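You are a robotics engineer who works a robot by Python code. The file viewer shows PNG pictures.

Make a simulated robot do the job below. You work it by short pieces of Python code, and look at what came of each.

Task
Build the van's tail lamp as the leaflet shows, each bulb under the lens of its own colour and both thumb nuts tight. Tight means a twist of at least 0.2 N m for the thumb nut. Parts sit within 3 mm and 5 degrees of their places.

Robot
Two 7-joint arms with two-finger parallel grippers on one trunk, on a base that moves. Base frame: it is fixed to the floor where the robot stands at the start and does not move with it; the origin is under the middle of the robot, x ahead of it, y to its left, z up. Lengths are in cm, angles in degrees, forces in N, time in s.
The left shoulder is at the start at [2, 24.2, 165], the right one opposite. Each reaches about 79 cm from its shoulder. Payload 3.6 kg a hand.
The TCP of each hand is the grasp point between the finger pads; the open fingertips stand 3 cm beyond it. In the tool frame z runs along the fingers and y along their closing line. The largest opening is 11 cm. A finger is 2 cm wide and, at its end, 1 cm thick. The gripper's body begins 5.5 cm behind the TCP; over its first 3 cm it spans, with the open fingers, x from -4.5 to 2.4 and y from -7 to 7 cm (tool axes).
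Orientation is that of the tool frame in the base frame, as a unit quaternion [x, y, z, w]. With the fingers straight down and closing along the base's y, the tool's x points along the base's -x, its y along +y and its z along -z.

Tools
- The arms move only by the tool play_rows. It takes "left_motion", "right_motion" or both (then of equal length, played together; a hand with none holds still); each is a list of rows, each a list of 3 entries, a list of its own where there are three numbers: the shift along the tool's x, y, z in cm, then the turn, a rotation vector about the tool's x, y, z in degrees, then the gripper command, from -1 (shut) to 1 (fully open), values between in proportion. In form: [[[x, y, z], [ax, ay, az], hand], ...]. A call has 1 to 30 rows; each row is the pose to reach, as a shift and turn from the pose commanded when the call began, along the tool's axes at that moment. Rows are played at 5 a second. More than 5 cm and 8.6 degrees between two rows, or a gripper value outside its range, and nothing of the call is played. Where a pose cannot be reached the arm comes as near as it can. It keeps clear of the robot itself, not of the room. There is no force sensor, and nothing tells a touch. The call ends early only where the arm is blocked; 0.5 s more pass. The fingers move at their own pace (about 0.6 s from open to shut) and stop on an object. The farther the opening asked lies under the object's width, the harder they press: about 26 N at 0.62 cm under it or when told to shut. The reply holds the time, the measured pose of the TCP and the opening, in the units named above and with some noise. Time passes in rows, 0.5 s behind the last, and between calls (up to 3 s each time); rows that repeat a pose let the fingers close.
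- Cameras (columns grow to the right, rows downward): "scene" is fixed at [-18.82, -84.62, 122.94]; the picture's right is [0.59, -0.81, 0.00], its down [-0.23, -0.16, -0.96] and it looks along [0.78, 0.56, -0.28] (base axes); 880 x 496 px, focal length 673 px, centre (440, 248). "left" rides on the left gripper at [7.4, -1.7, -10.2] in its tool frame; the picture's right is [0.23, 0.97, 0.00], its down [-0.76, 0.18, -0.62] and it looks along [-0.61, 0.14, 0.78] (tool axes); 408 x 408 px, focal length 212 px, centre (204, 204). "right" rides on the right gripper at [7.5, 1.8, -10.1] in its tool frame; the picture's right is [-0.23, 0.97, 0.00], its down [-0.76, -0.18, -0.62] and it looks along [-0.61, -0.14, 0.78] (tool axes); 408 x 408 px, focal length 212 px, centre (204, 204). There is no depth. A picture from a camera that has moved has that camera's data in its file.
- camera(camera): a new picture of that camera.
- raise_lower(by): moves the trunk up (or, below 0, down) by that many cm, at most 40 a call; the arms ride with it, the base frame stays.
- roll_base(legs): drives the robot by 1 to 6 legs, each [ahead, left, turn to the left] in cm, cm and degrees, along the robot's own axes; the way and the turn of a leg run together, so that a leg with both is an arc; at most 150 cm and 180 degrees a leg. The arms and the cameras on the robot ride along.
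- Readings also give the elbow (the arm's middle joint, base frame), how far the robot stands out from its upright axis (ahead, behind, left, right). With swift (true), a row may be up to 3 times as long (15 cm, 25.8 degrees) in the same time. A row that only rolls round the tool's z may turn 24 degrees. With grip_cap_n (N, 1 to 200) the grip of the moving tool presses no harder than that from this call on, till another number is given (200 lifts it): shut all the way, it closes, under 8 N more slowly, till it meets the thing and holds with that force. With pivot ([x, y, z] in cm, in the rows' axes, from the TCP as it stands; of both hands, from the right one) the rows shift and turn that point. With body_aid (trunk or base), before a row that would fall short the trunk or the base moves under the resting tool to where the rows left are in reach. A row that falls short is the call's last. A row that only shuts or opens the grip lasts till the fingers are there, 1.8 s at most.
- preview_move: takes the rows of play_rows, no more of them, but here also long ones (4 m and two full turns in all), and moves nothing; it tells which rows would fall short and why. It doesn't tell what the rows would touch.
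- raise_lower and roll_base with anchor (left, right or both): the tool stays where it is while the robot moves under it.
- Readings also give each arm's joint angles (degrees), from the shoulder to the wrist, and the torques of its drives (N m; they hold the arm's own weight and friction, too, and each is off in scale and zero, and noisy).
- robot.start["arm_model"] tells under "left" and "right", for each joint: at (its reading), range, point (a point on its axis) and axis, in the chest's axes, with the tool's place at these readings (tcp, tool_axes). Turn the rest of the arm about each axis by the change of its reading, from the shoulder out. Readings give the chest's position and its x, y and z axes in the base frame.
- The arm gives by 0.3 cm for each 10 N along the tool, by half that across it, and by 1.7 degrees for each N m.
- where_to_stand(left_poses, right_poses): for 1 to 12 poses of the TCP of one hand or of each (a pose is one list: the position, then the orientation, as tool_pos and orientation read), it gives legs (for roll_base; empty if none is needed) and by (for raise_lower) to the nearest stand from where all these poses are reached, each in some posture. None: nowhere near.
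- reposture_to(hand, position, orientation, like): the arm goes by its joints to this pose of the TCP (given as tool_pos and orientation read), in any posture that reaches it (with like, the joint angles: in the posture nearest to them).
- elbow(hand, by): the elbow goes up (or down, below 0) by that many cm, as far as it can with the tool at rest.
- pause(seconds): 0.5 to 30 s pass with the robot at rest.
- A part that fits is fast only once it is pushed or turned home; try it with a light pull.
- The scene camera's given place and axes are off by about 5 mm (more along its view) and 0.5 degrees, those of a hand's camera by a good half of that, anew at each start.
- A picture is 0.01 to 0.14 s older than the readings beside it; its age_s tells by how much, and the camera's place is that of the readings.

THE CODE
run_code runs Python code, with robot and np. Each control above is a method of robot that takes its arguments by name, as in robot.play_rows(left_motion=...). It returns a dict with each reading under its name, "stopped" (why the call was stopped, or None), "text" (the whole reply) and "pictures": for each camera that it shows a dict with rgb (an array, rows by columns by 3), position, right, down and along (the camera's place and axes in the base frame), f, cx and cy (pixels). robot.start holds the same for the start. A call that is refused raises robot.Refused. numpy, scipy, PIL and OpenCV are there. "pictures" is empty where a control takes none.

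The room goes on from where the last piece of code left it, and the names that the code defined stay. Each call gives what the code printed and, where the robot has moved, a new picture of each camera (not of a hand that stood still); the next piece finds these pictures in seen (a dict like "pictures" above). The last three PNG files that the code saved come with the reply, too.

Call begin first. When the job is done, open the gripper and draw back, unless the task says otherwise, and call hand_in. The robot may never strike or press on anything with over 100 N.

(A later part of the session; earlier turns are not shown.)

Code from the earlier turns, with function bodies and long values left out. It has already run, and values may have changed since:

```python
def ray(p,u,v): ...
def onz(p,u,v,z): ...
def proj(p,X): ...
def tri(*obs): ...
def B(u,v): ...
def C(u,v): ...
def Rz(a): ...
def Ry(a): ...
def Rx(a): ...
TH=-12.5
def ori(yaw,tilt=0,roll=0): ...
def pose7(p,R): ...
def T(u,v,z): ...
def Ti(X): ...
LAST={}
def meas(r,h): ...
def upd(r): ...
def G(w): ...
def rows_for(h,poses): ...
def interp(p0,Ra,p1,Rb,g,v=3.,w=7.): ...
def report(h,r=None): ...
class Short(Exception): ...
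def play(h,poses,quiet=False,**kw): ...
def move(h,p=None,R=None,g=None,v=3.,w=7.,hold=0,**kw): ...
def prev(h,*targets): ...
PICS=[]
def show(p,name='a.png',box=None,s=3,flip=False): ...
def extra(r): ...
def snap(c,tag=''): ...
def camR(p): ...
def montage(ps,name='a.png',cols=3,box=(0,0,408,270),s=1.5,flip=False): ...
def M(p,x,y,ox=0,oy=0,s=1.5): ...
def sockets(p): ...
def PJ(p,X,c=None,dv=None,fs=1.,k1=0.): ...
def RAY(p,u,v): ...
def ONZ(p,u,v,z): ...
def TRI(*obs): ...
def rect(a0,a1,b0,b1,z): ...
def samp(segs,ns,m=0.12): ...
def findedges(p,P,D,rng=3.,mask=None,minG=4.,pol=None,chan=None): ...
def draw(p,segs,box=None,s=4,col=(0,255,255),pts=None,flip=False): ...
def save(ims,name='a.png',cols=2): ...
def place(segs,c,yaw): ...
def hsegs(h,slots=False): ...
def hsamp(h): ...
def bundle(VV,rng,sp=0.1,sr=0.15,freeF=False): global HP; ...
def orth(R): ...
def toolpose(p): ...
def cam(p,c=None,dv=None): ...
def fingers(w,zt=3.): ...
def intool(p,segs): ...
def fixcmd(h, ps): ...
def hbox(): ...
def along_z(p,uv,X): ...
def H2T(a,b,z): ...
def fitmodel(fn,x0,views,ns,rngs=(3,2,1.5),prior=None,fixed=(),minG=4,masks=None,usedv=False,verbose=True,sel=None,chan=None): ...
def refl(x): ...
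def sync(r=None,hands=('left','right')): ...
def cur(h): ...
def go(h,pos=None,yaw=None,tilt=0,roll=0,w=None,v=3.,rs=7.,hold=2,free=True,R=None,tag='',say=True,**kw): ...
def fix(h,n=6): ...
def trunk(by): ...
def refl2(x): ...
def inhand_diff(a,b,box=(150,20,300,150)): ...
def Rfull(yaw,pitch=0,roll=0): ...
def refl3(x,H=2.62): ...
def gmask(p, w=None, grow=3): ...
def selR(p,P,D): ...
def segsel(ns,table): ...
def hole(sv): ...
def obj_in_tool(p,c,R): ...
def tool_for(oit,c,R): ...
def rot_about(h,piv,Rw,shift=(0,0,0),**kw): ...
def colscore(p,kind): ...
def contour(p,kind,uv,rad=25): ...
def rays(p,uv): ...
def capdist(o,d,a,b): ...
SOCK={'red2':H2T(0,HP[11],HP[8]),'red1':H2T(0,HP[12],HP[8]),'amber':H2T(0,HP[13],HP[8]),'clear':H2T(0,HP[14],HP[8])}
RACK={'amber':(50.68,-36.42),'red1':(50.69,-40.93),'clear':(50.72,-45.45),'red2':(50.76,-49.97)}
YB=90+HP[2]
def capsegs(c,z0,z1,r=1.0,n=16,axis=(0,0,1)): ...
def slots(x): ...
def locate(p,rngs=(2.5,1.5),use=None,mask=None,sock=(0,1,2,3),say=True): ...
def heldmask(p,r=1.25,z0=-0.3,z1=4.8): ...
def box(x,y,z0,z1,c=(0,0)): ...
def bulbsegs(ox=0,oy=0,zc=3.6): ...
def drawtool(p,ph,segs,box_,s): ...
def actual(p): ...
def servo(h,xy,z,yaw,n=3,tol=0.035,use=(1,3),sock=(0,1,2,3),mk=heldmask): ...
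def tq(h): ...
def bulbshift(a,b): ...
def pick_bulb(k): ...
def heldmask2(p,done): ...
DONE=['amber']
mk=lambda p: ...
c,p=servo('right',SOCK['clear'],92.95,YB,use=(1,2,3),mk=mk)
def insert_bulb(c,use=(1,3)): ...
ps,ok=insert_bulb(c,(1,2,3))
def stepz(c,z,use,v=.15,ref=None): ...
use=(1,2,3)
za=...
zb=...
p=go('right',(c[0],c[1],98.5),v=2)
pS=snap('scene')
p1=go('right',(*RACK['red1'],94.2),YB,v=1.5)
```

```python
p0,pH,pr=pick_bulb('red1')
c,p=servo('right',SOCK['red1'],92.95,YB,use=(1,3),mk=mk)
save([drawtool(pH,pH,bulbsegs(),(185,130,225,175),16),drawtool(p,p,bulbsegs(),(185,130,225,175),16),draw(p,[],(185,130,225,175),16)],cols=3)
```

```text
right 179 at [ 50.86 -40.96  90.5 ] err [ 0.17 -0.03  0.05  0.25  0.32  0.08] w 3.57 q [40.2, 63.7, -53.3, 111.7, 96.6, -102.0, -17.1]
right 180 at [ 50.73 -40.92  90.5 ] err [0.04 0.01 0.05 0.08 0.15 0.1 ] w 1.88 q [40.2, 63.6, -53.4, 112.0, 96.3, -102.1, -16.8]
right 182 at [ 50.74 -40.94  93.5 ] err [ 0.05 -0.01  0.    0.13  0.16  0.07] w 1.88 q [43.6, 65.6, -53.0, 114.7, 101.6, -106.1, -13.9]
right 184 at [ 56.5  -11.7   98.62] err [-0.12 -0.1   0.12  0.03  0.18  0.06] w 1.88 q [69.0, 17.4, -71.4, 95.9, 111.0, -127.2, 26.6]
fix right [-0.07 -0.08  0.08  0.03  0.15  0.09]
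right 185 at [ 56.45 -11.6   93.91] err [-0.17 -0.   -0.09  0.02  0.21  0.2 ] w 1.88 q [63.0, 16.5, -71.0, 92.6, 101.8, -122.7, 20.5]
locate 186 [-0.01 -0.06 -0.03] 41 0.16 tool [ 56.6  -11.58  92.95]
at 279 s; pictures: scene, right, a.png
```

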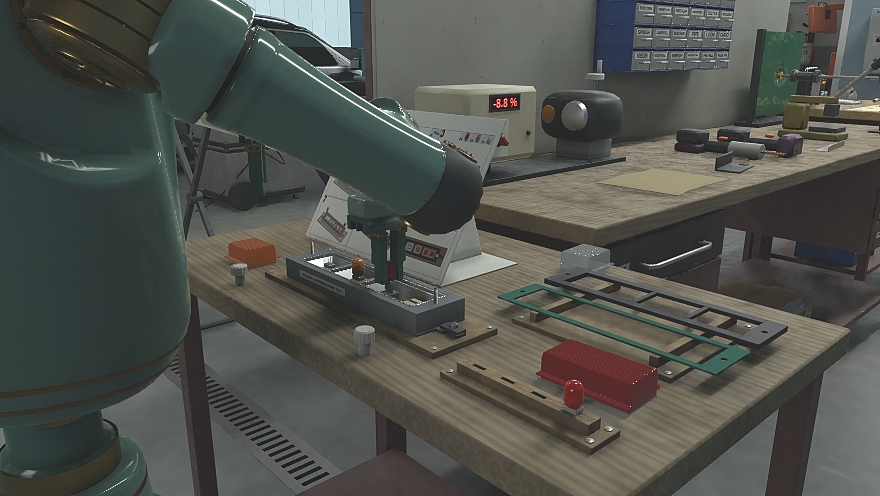

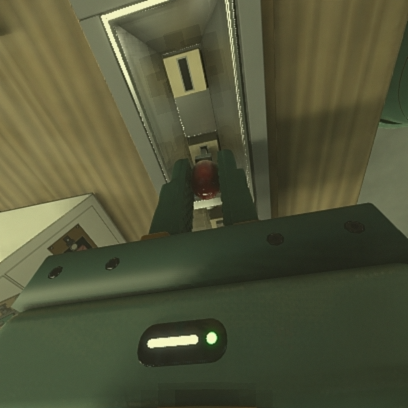

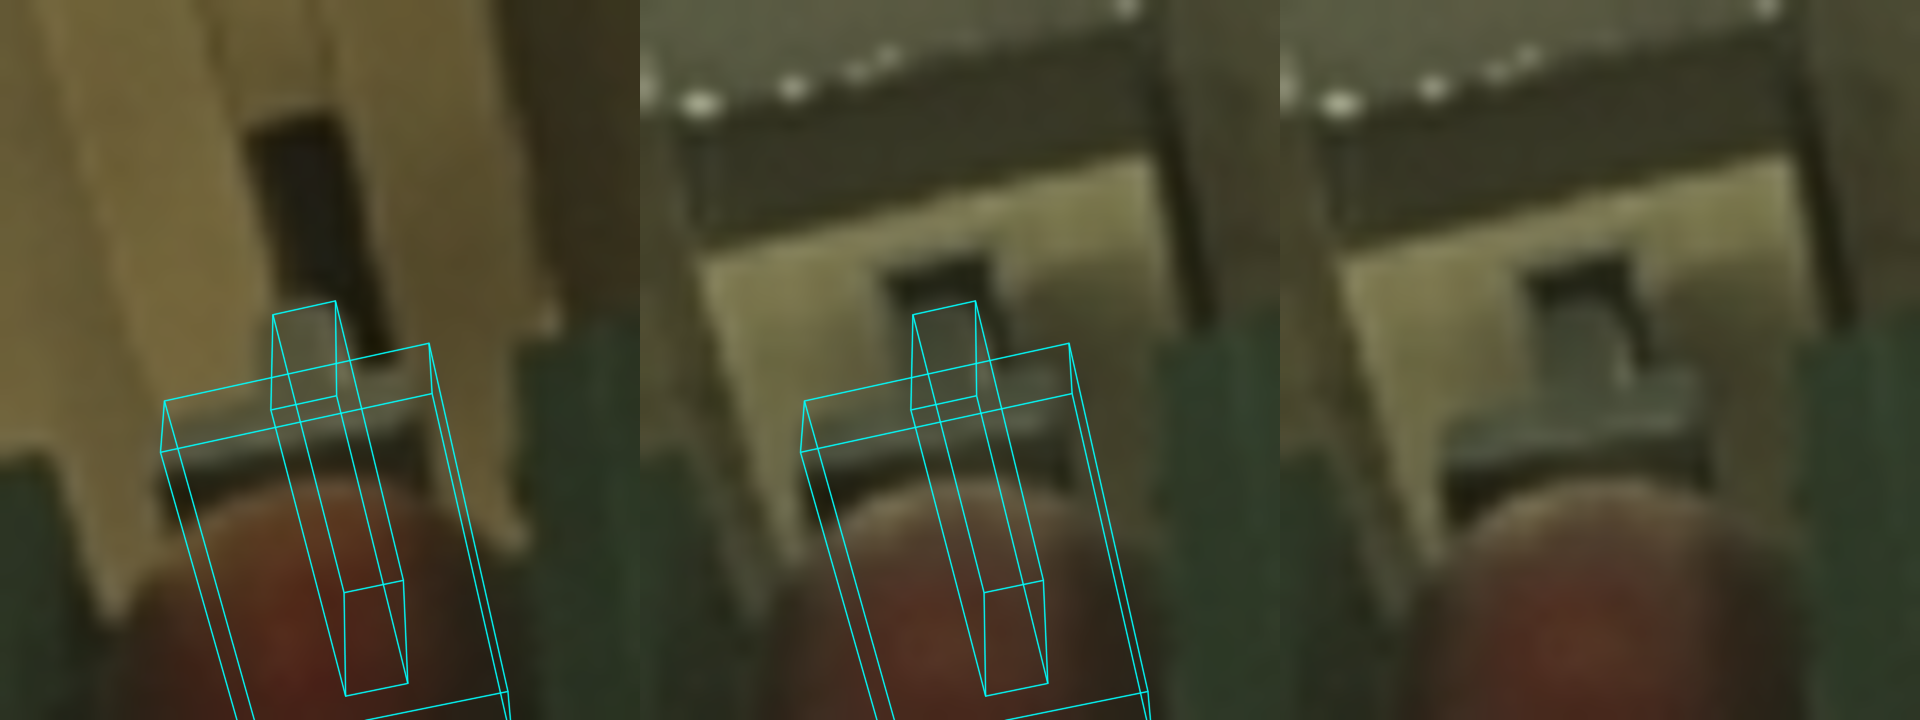

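```python
def insert_bulb(c,use=(1,3)):
    for z in(92.6,92.3,92.0,91.75):
        if stepz(c,z,use,.2)-z>0.3: print('STUCK');return False
    for z in(91.45,91.25,91.1): za=stepz(c,z,use,.1)
    for z in(za-.03,za+.14): zb=stepz(c,z,use)
    ok=zb-za<0.06 and za<91.75
    for z in(za-.2,za-.38,za-.04): stepz(c,z,use)
    return ok
ok=insert_bulb(c);print(ok)
if ok:
    go('right',w=3.0,hold=2,free=False)
    pD=go('right',(c[0],c[1],98.5),v=2);DONE.append('red1')
    go('right',(*RACK['red2'],98.5),YB,w=3.6)
    p1=go('right',(*RACK['red2'],94.2),YB,v=1.5);fix('right',2)
    save([draw(pD,capsegs(SOCK['red1'],89.5,90.75),(160,90,260,190),6),draw(p1,capsegs(RACK['red2'],88.3,89.55),(160,110,260,210),6)],cols=2)
```

```text
92.60 [ 56.61 -11.63  92.62] dz 0.02 1.88 [14.95 -2.57  8.47  3.55 -0.03  0.02 -0.03]
92.30 [ 56.61 -11.61  92.34] dz 0.04 1.88 [15.48 -1.43  8.88  3.95 -0.23  0.   -0.04]
92.00 [ 56.6  -11.62  92.06] dz 0.06 1.88 [14.6  -2.26  8.3   3.16 -0.34  0.01 -0.09]
91.75 [ 56.61 -11.62  91.83] dz 0.08 1.88 [14.79 -1.38  8.59  3.7  -0.26  0.01 -0.03]
91.45 [ 56.58 -11.64  91.62] dz 0.17 1.88 [14.33 -1.74  7.58  3.34 -0.32  0.02 -0.05]
91.25 [ 56.58 -11.64  91.62] dz 0.37 1.88 [13.02 -1.85  6.38  2.81 -0.46  0.31 -0.03]
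91.10 [ 56.58 -11.64  91.62] dz 0.52 1.88 [11.39 -2.    5.11  1.97 -0.56  0.32 -0.08]
91.59 [ 56.58 -11.64  91.62] dz 0.03 1.88 [15.56 -2.78  8.88  3.41 -0.46  0.09 -0.04]
91.76 [ 56.58 -11.63  91.61] dz -0.14 1.88 [17.12 -2.98 10.58  4.31 -0.39  0.06 -0.05]
91.42 [ 56.58 -11.63  91.62] dz 0.20 1.88 [14.87 -2.29  7.9   3.22 -0.42  0.2  -0.01]
91.24 [ 56.58 -11.63  91.61] dz 0.37 1.88 [13.09 -1.77  6.49  2.63 -0.47  0.27 -0.04]
91.58 [ 56.58 -11.63  91.62] dz 0.04 1.88 [15.15 -2.35  8.6   3.51 -0.45  0.1  -0.01]
True
right 199 at [ 56.71 -11.45  91.48] err [ 0.09  0.15 -0.1  -0.04  0.19  0.21] w 2.96 q [59.5, 15.4, -69.8, 90.0, 97.0, -121.0, 16.9]
right 200 at [ 56.55 -11.51  98.46] err [-0.08  0.09 -0.04  0.08  0.06  0.09] w 2.96 q [69.1, 17.2, -71.6, 95.5, 110.7, -126.8, 26.2]
right 201 at [ 50.79 -49.97  98.52] err [ 0.03 -0.    0.02  0.02  0.07  0.14] w 3.57 q [42.4, 77.3, -45.1, 109.6, 111.2, -104.9, -29.1]
right 202 at [ 50.88 -49.94  94.17] err [ 0.12  0.03 -0.03  0.1   0.1   0.21] w 3.57 q [37.9, 74.8, -46.4, 106.8, 104.0, -98.3, -32.7]
fix right [ 0.07  0.01 -0.    0.06  0.09  0.18]
at 297 s; pictures: scene, right, a.png
```

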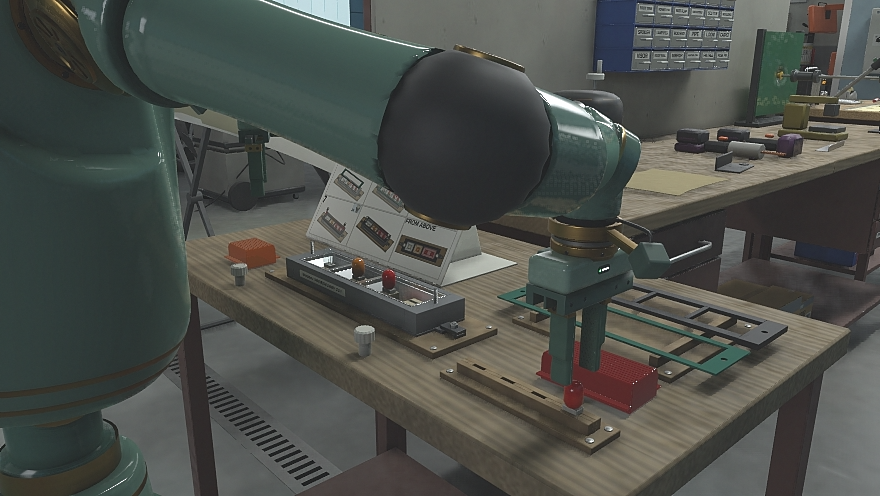

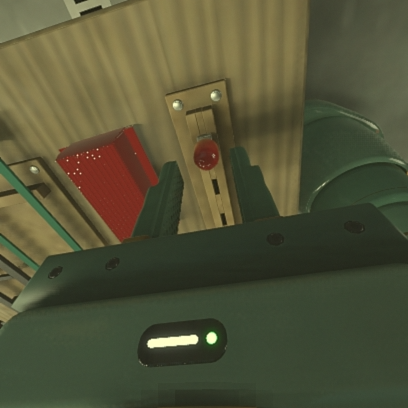

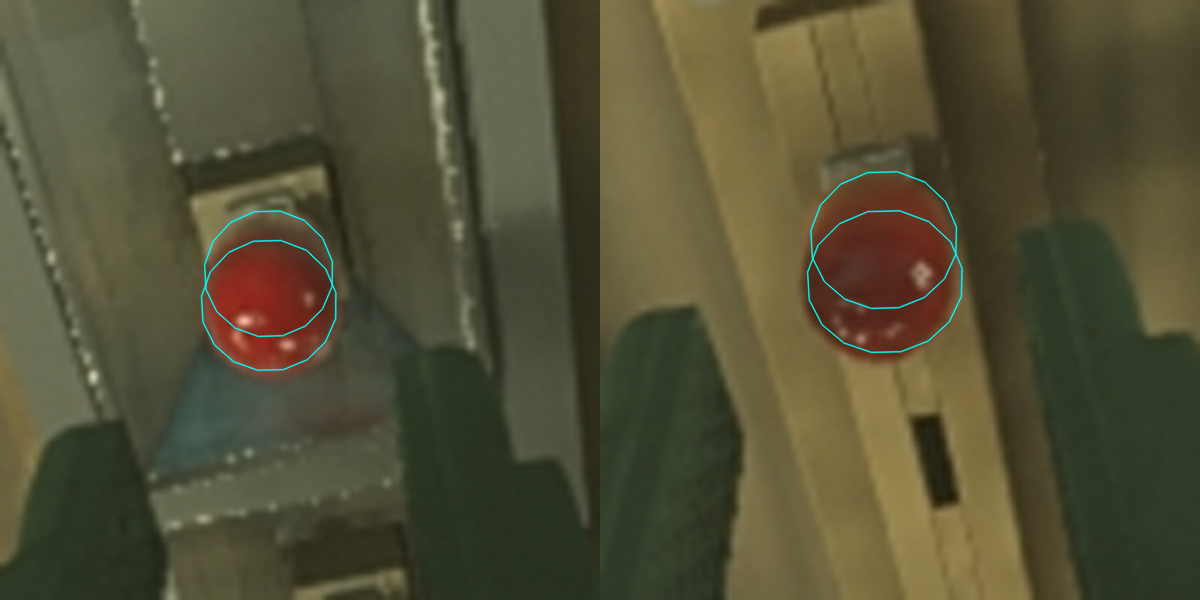

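```python
p0,pH,pr=pick_bulb('red2')
c,p=servo('right',SOCK['red2'],92.95,YB,use=(0,1,3),mk=mk)
save([drawtool(pH,pH,bulbsegs(),(185,130,225,175),16),drawtool(p,p,bulbsegs(),(185,130,225,175),16),draw(p,[],(185,130,225,175),16)],cols=3)
```

```text
right 204 at [ 50.82 -50.04  90.32] err [ 0.06 -0.07 -0.13  0.02  0.09  0.21] w 3.57 q [34.6, 71.9, -47.5, 103.3, 98.4, -93.2, -35.7]
right 205 at [ 50.79 -50.02  90.27] err [ 0.03 -0.05 -0.18  0.03  0.2   0.21] w 1.87 q [34.6, 71.9, -47.5, 103.4, 98.4, -93.3, -35.7]
right 207 at [ 50.83 -50.03  93.39] err [ 0.07 -0.06 -0.11  0.01  0.21  0.13] w 1.87 q [37.3, 74.2, -46.7, 106.1, 103.0, -97.4, -33.3]
right 209 at [ 56.75 -17.07  98.47] err [ 0.09  0.12 -0.03  0.22  0.04  0.07] w 1.87 q [67.1, 26.3, -68.6, 101.5, 111.7, -127.2, 22.7]
fix right [ 0.11  0.09 -0.    0.16  0.08  0.07]
right 210 at [ 56.64 -17.35  93.93] err [-0.01 -0.16 -0.07 -0.13 -0.37  0.15] w 1.87 q [59.9, 25.3, -67.1, 98.8, 102.2, -123.9, 17.1]
locate 211 [ 0.06 -0.05  0.03] 16 0.12 tool [ 56.59 -17.27  92.94]
locate 212 [ 0.06 -0.04  0.02] 16 0.16 tool [ 56.63 -17.26  92.89]
locate 213 [ 0.06 -0.04  0.02] 16 0.14 tool [ 56.63 -17.26  92.9 ]
at 312 s; pictures: scene, right, a.png
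```

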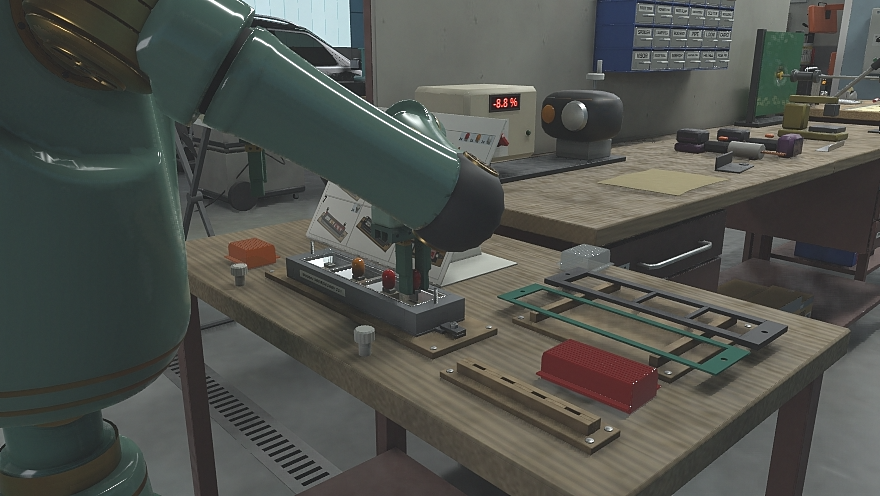

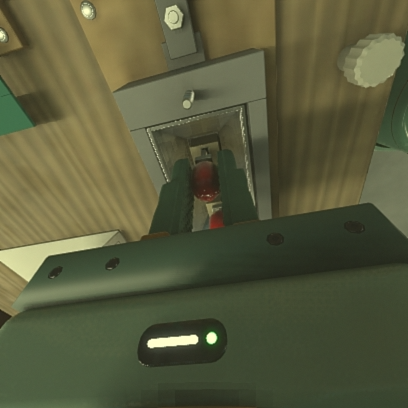

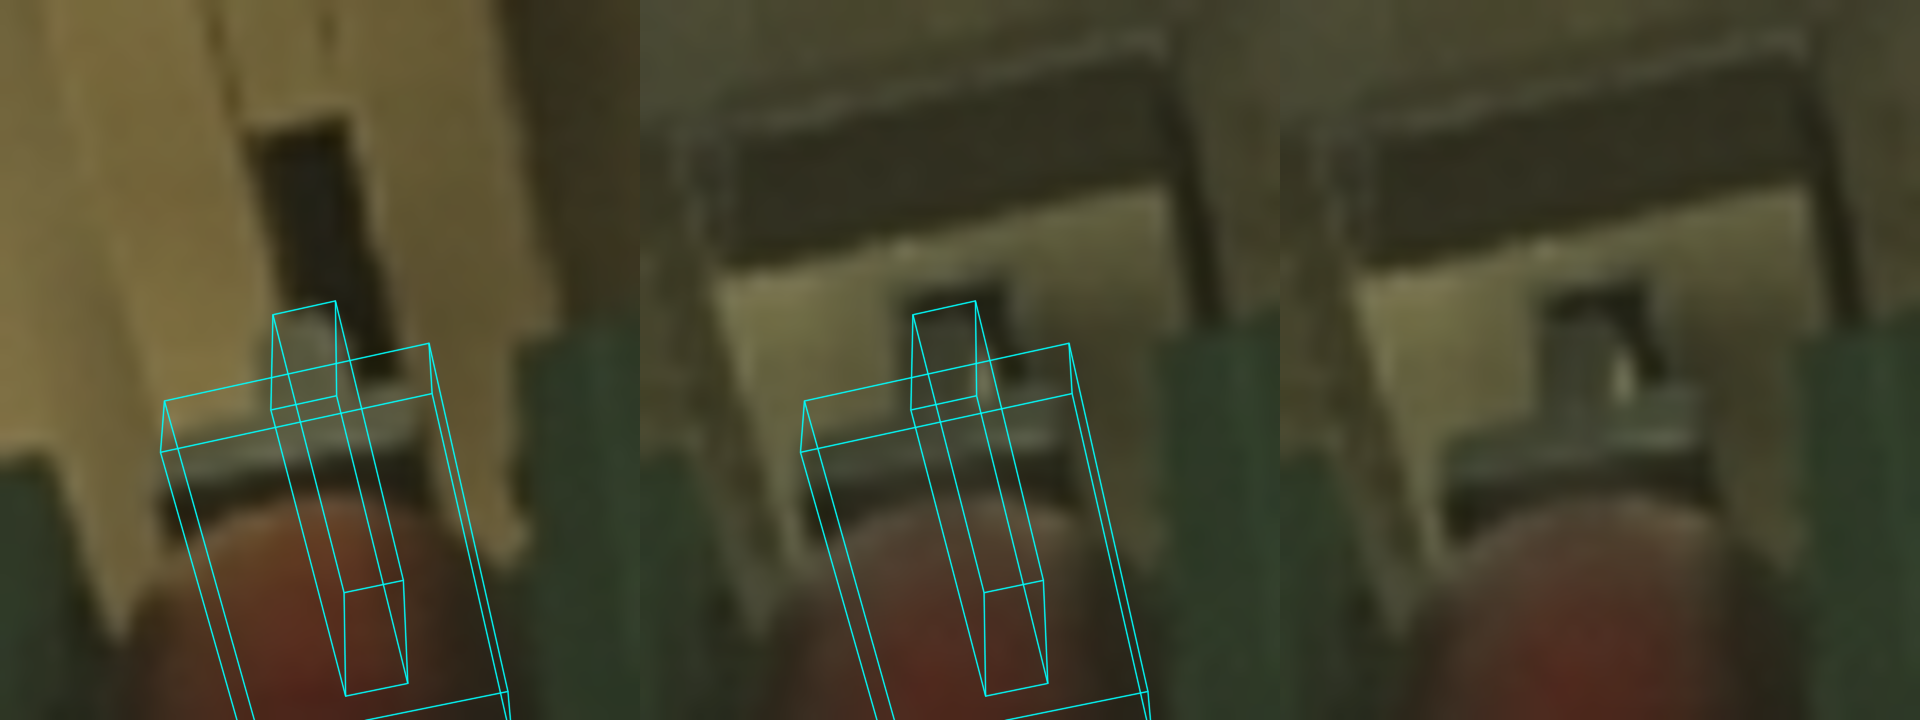

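```python
print(c)
c=np.array([56.66,-17.24,92.95]);use=(0,1,3)
def insert_bulb(c,use=(1,3),dz=0):
    for z in(92.75,92.5,92.2,91.9,91.7):
        if stepz(c,z+dz,use,.2)-z-dz>0.3: print('STUCK');return False
    for z in(91.45,91.25,91.1): za=stepz(c,z+dz,use,.1)
    for z in(za-.03,za+.14): zb=stepz(c,z,use)
    ok=zb-za<0.06 and za<91.75+dz
    for z in(za-.2,za-.38,za-.04): stepz(c,z,use)
    return ok
ok=insert_bulb(c,use,-0.12);print(ok)
if ok:
    go('right',w=3.0,hold=2,free=False)
    pD=go('right',(c[0],c[1],99),v=2);DONE.append('red2')
    pA=go('right',(54,-7,102),13,-8,w=11)
    pS=snap('scene')
    save([draw(pA,[],(0,40,408,200),4.5),draw(pS,[],(275,230,475,340),8)],cols=1)
```

```text
[ 56.73 -17.08  92.95]
92.63 [ 56.58 -17.36  92.66] dz 0.03 1.87 [13.7   0.04  8.35  3.8   0.05 -0.07 -0.03]
92.38 [ 56.6  -17.35  92.64] dz 0.26 1.87 [12.15 -0.04  6.49  2.82 -0.23  0.01 -0.04]
92.08 [ 56.63 -17.26  92.54] dz 0.46 1.87 [ 9.09  1.34  4.6   1.51 -0.15 -0.08 -0.03]
STUCK
False
at 315 s; pictures: scene, right
```

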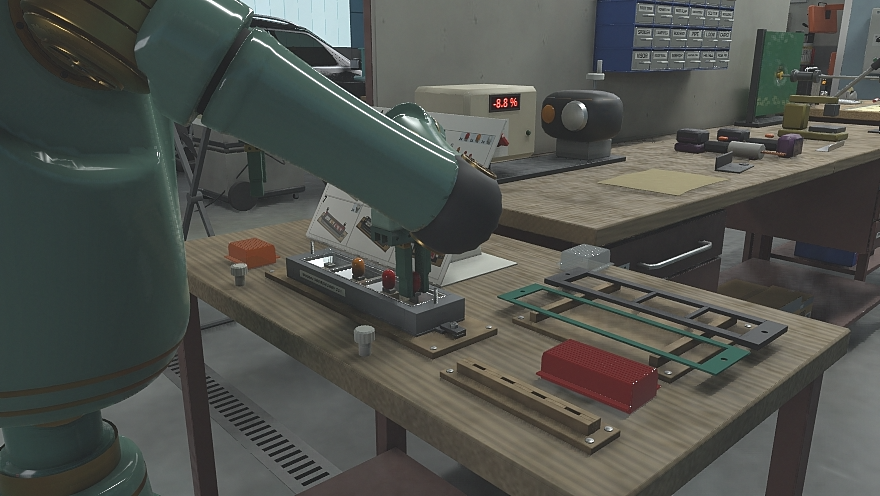

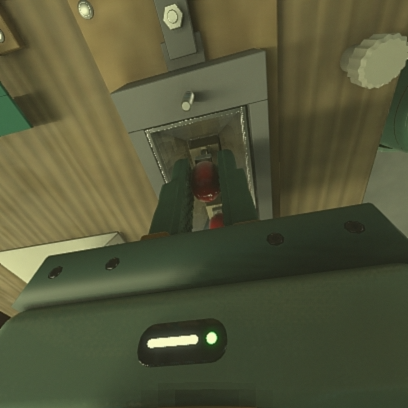

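```python
pst=PICS[-1]
stepz(c,92.5,use,.3);stepz(c,93.0,use,.3);p=PICS[-1]
pS=snap('scene')
save([drawtool(pH,pH,bulbsegs(),(185,130,225,205),12),draw(pst,[],(185,130,225,205),12),drawtool(p,p,bulbsegs(),(185,130,225,205),12),draw(p,[],(185,130,225,205),12)],cols=4)
print(bulbshift(PICS[213],p))
```

```text
92.50 [ 56.64 -17.29  92.56] dz 0.06 1.87 [12.62  0.26  7.1   2.86 -0.07 -0.11 -0.07]
93.00 [ 56.63 -17.38  92.9 ] dz -0.10 1.87 [14.68 -0.44  8.55  3.69 -0.08 -0.04 -0.07]
[0.21 0.01]
at 317 s; pictures: scene, right, a.png
```

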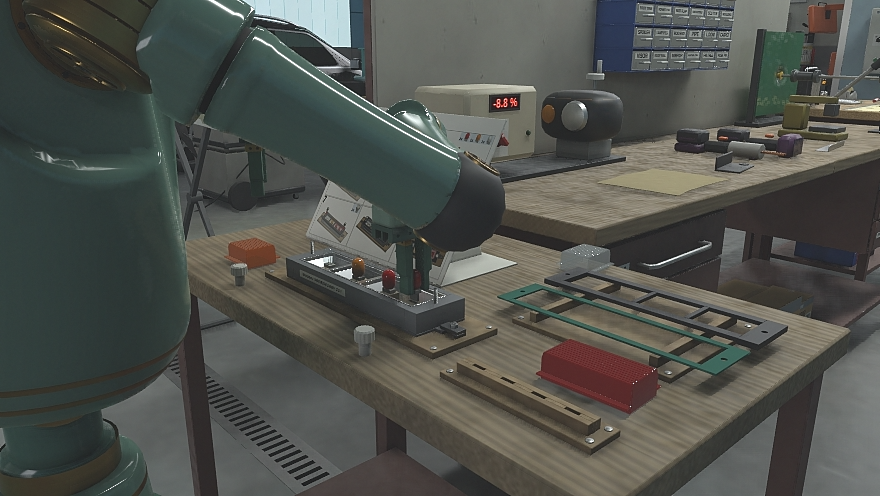

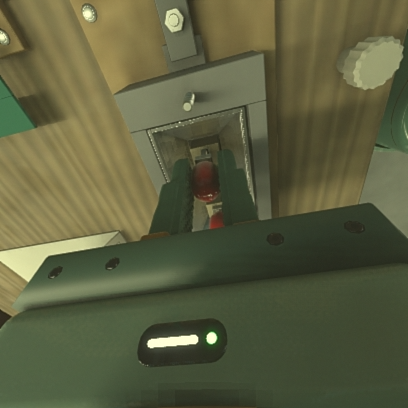

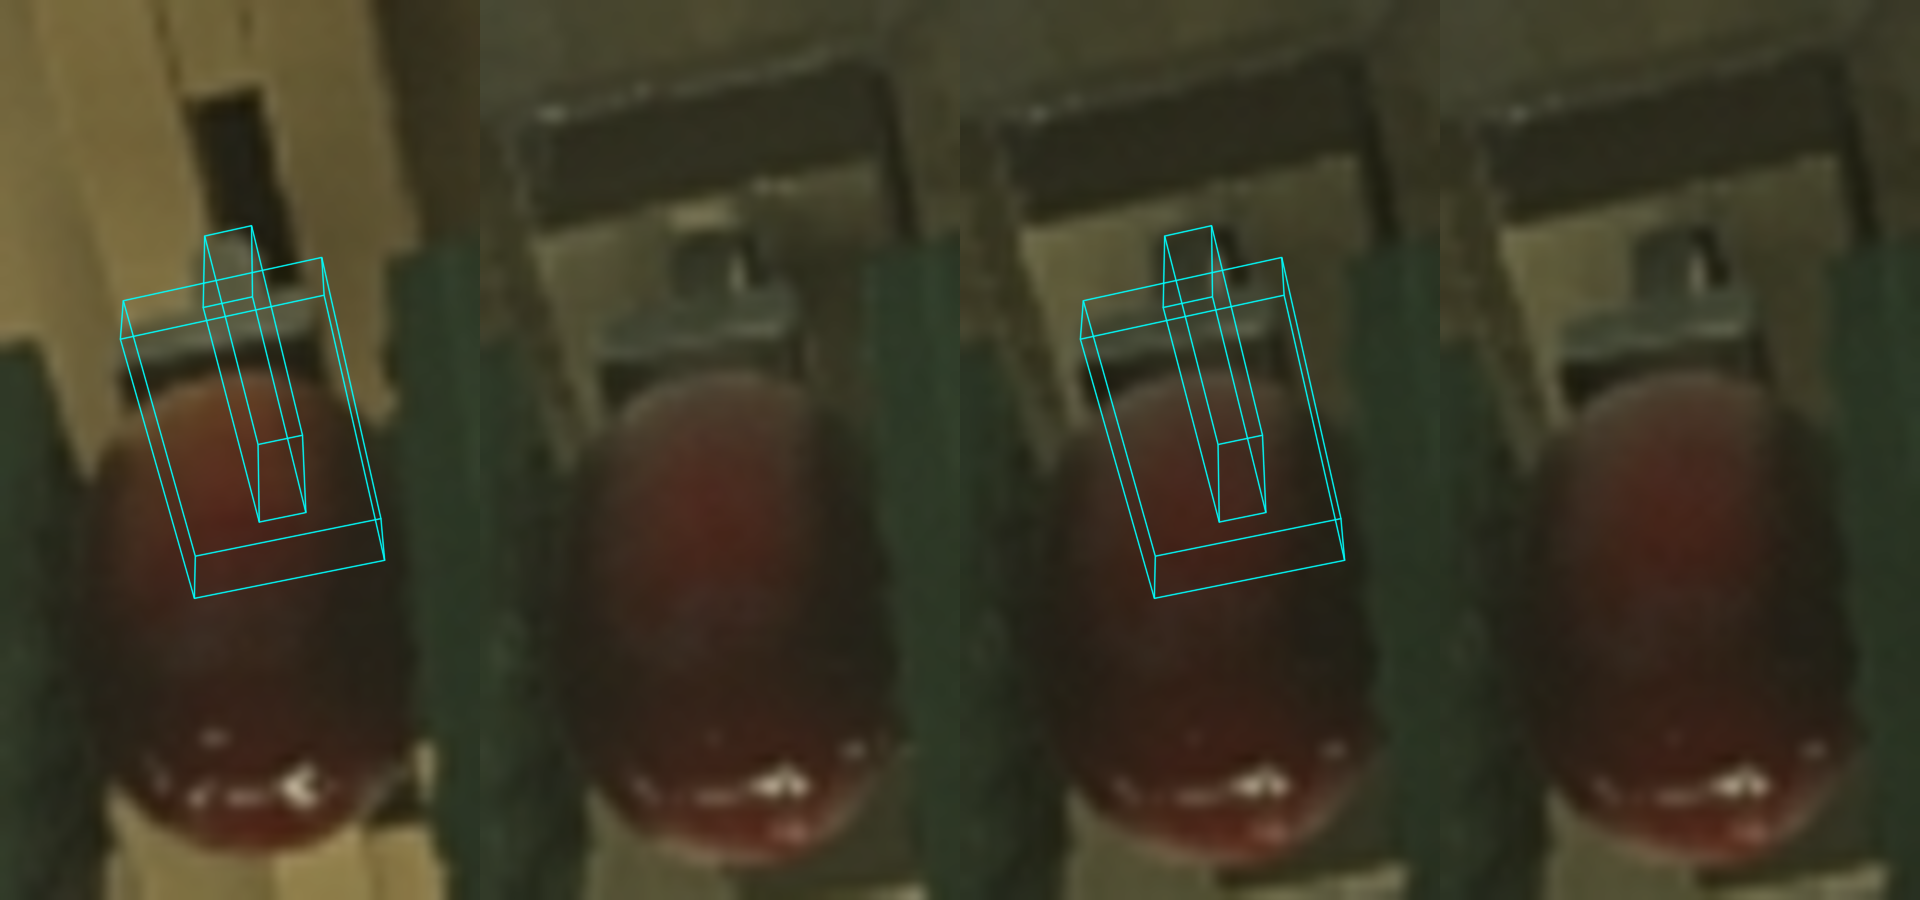

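```python
c=np.array([56.68,-17.05,92.95])
stepz(c,93.2,use,.3);stepz(c,92.85,use,.2);p=PICS[-1]
save([draw(PICS[186],[],(185,130,225,175),16),drawtool(p,p,bulbsegs(),(185,130,225,175),16),draw(p,[],(185,130,225,175),16)],cols=3)
```

```text
93.20 [ 56.6  -17.17  93.21] dz 0.01 1.87 [13.94 -0.17  8.35  3.88 -0.08 -0.01 -0.09]
92.85 [ 56.59 -17.07  92.82] dz -0.03 1.87 [14.34 -0.07  8.65  3.99 -0.01 -0.07  0.01]
at 318 s; pictures: scene, right, a.png
```

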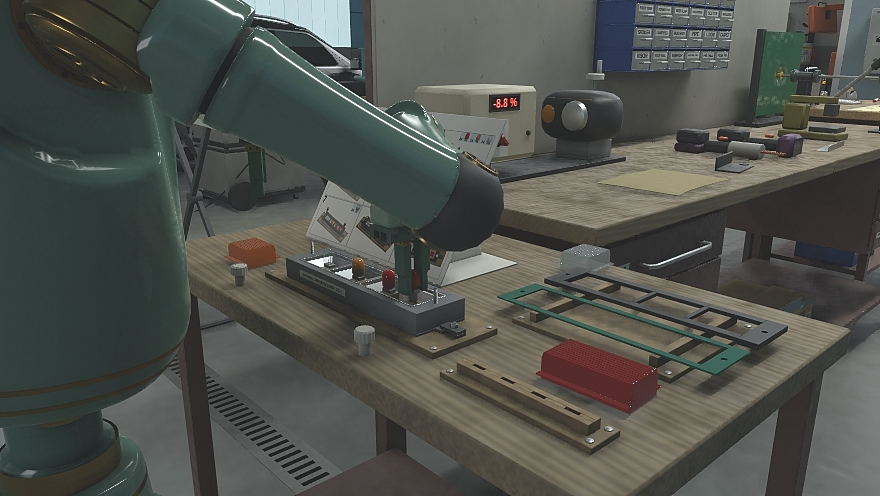

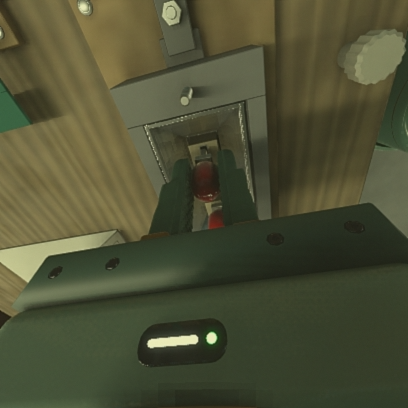

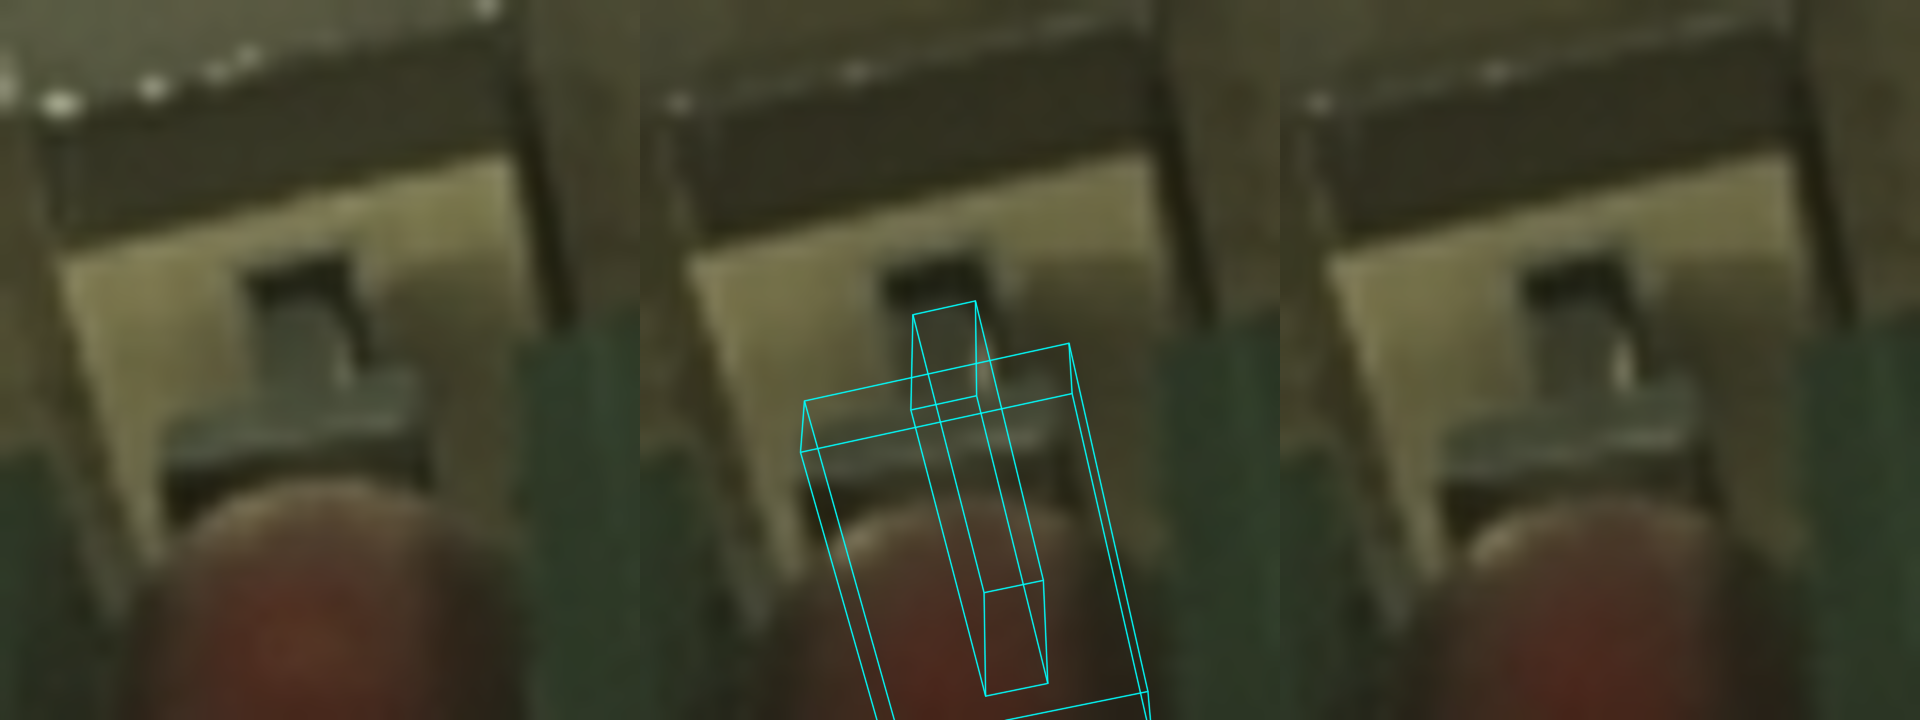

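```python
c=np.array([56.70,-17.08,92.95])
def insert_bulb(c,use=(1,3),dz=0):
    for z in(92.75,92.55,92.3,92.0,91.8):
        if stepz(c,z+dz,use,.2)-z-dz>0.22: print('STUCK');return False
    for z in(91.45,91.25,91.1): za=stepz(c,z+dz,use,.1)
    for z in(za-.01,za+.16): zb=stepz(c,z,use)
    ok=zb-za<0.06 and za<91.75+dz
    for z in(za-.2,za-.38,za-.02): stepz(c,z,use)
    return ok
ok=insert_bulb(c,use,-0.15);print(ok)
if ok:
    go('right',w=3.0,hold=2,free=False)
    pD=go('right',(c[0],c[1],99),v=2);DONE.append('red2')
    pA=go('right',(54,-7,102),13,-8,w=11)
    pS=snap('scene')
    save([draw(pA,[],(0,40,408,200),4.5),draw(pS,[],(275,230,475,340),8)],cols=1)
```

```text
92.60 [ 56.66 -17.17  92.57] dz -0.03 1.87 [14.2  -0.58  8.26  3.9  -0.04 -0.06 -0.05]
92.40 [ 56.6  -17.15  92.33] dz -0.07 1.87 [15.41 -0.5   8.65  3.99 -0.25 -0.09 -0.04]
92.15 [ 56.6  -17.17  92.09] dz -0.06 1.87 [13.84 -0.02  8.29  3.48 -0.25 -0.16 -0.04]
91.85 [ 56.61 -17.16  91.8 ] dz -0.05 1.87 [14.91 -0.44  8.63  3.69 -0.24 -0.05  0.01]
91.65 [ 56.61 -17.15  91.55] dz -0.10 1.87 [14.95 -0.31  8.47  3.82 -0.28 -0.09 -0.03]
91.30 [ 56.58 -17.19  91.44] dz 0.14 1.87 [12.97  0.02  6.3   3.05 -0.25 -0.05 -0.03]
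91.10 [ 56.58 -17.19  91.43] dz 0.33 1.87 [11.93 -0.32  6.1   2.34 -0.3   0.04 -0.07]
90.95 [ 56.58 -17.2   91.44] dz 0.49 1.87 [10.33 -0.15  4.25  1.82 -0.35  0.12 -0.09]
91.43 [ 56.58 -17.19  91.44] dz 0.01 1.87 [14.17 -0.95  8.68  3.41 -0.18 -0.1  -0.09]
91.60 [ 56.58 -17.19  91.44] dz -0.16 1.87 [15.27 -0.9   9.46  3.91 -0.29 -0.11 -0.03]
91.24 [ 56.58 -17.19  91.44] dz 0.20 1.87 [12.94 -0.23  7.14  3.15 -0.34  0.06 -0.06]
91.06 [ 56.57 -17.19  91.44] dz 0.38 1.87 [12.34 -0.46  6.44  2.74 -0.34  0.06 -0.02]
91.42 [ 56.58 -17.19  91.44] dz 0.02 1.87 [13.98 -0.97  7.65  3.53 -0.33 -0.05 -0.07]
True
right 235 at [ 56.64 -17.19  91.4 ] err [-0.06 -0.11 -0.02 -0.16 -0.13 -0.18] w 2.96 q [57.3, 24.3, -67.5, 96.1, 97.2, -120.4, 13.4]
right 236 at [ 56.64 -17.22  99.02] err [-0.06 -0.14  0.02 -0.05 -0.12 -0.13] w 2.96 q [67.9, 26.4, -68.9, 101.8, 112.8, -128.0, 23.8]
right 237 at [ 53.93  -7.03 101.92] err [-0.07 -0.03 -0.08 -0.35 -0.16 -0.07] w 11.01 q [79.6, 14.2, -81.8, 103.7, 107.8, -117.7, 113.2]
at 336 s; pictures: scene, right, a.png
```

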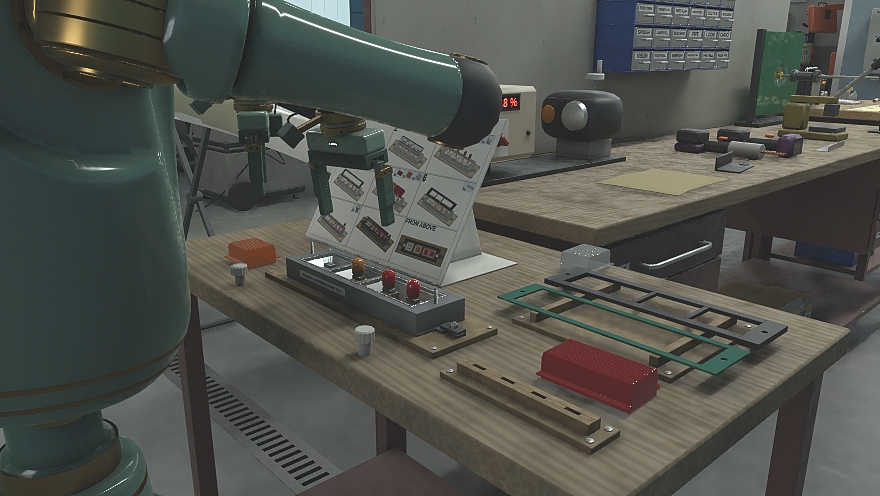

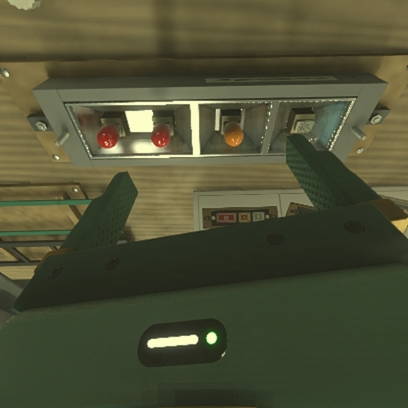

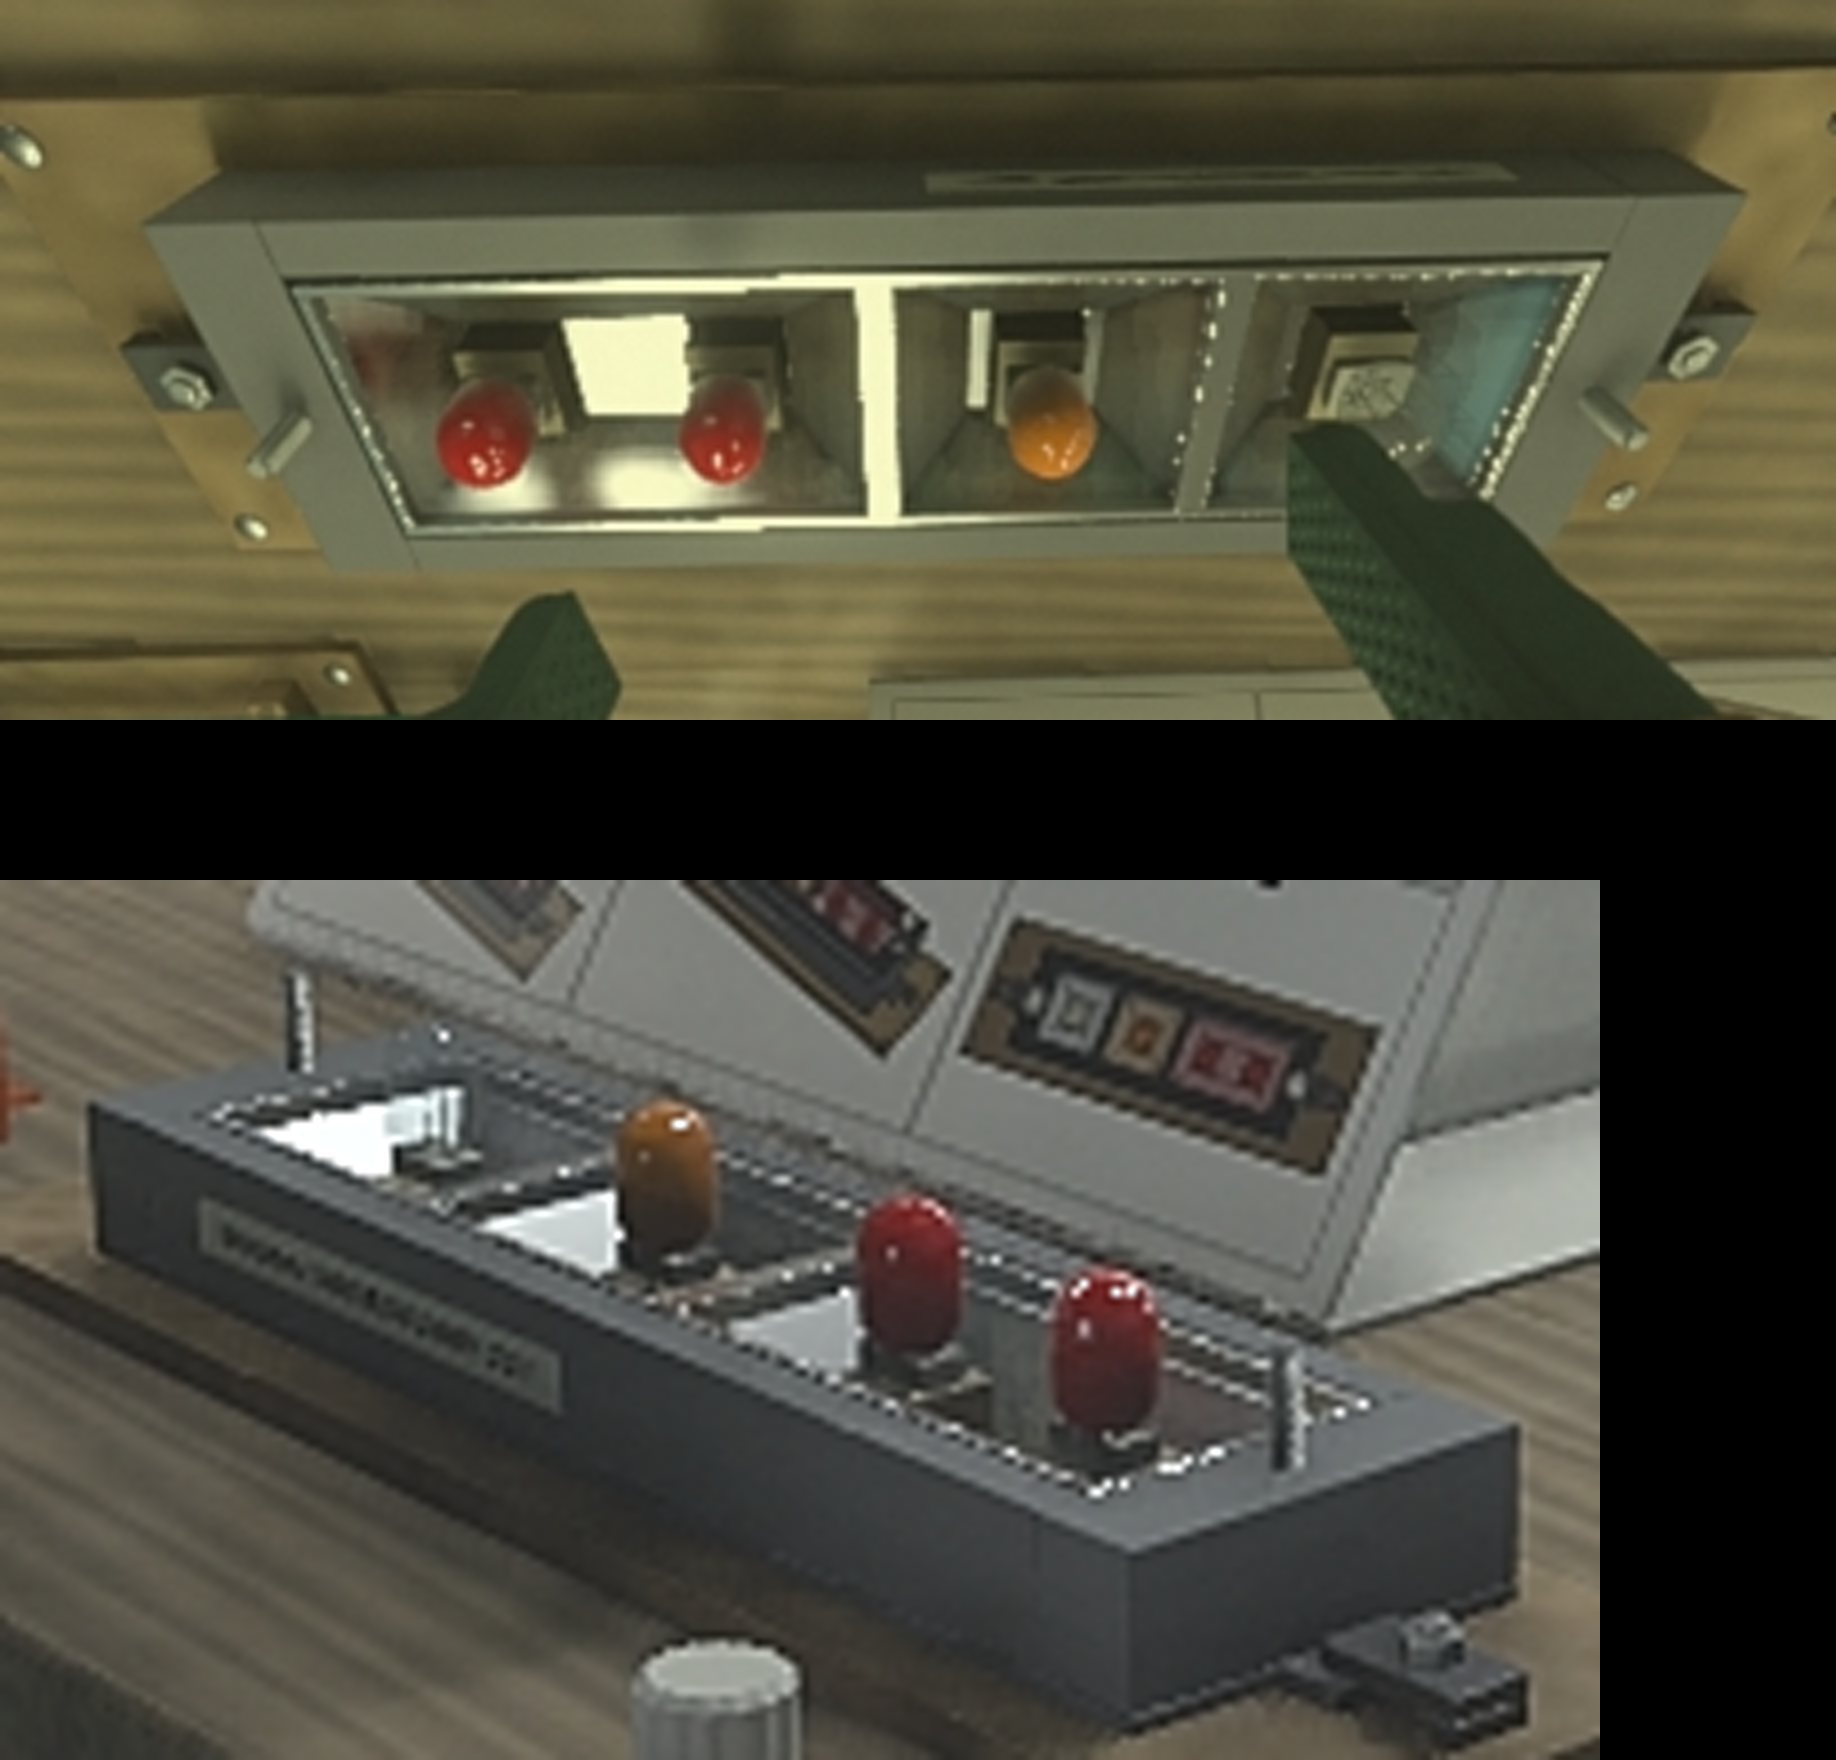

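```python
go('right',(56,-40,104),0)
def wts(h,*ps):
    r=robot.where_to_stand(**{h+'_poses':[pose7(T(*p),ori(TH+y,t)) for p,y,t in ps]});print(r['text'].replace('\n',' '))
wts('right',((72.8,-39,89),90,0),((72.8,-39,97),90,0))
wts('right',((83.3,-39,89),90,0),((83.3,-39,97),90,0))
wts('right',((95,-16.5,89),0,0),((95,-16.5,97),0,0))
wts('right',((95,-16.5,87),0,-45),((95,-16.5,97),0,-45))
q1=go('left',(42,26,103),-90)
q2=go('left',(33,30,103),-90)
q3=go('left',(38,36,103),-110)
montage([q1,q2,q3],'a.png',2,s=2.4)
print(LAST['stands out'],Ti([*LAST['robot x, y, heading'][:2],0]))
```

```text
right 239 at [ 55.94 -40.13 104.04] err [-0.06 -0.13  0.04  0.04  0.05  0.12] w 11.01 q [75.7, 63.4, -70.4, 108.8, 121.3, -116.2, 82.3]
legs: [[0.0, 0.0, 15.0]] by: -10.0
legs: [[0.0, -15.0, 0.0], [0.0, 0.0, 30.0]] by: -30.0
legs: [[120.0, -30.0, 0.0], [0.0, 0.0, -60.0]] by: 0.0
legs: [[0.0, 0.0, 30.0]] by: -20.0
left 240 at [ 42.02  25.93 102.96] err [ 0.02 -0.07 -0.04 -0.02 -0.04 -0.19] w 11.02 q [62.6, 83.9, -64.5, 139.5, 116.3, -106.7, -1.2]
!! None ['left hand out of reach, approached as far as the arm can: row 2 (row 2: joint 4 at its end (1 is at the shoulder); short by 1.7 cm and 0.0 degrees)']
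left T [ 39.1   27.47 102.93] err [ 6.1  -2.53 -0.07] rot [ 0.    0.   -0.16] w 11.02 q [60.7, 91.7, -64.9, 143.9, 114.0, -100.9, -5.9]
Traceback (most recent call last):
  File "code61", line 10, in <module>
    q2=go('left',(33,30,103),-90)
  File "code24", line 10, in go
    move(h,None if pos is None else T(*pos),R,None if w is None else G(w),v,rs,hold,quiet=True,**kw)
    ~~~~^^^^^^^^^^^^^^^^^^^^^^^^^^^^^^^^^^^^^^^^^^^^^^^^^^^^^^^^^^^^^^^^^^^^^^^^^^^^^^^^^^^^^^^^^^^^
  File "code6", line 44, in move
    return play(h,ps,**kw)
  File "code6", line 36, in play
    print('!!',r['stopped'],ex);report(h);sync(r,[h]);raise Short()
                                                      ^^^^^^^^^^^^^
Short
at 342 s; pictures: scene, right, left
```

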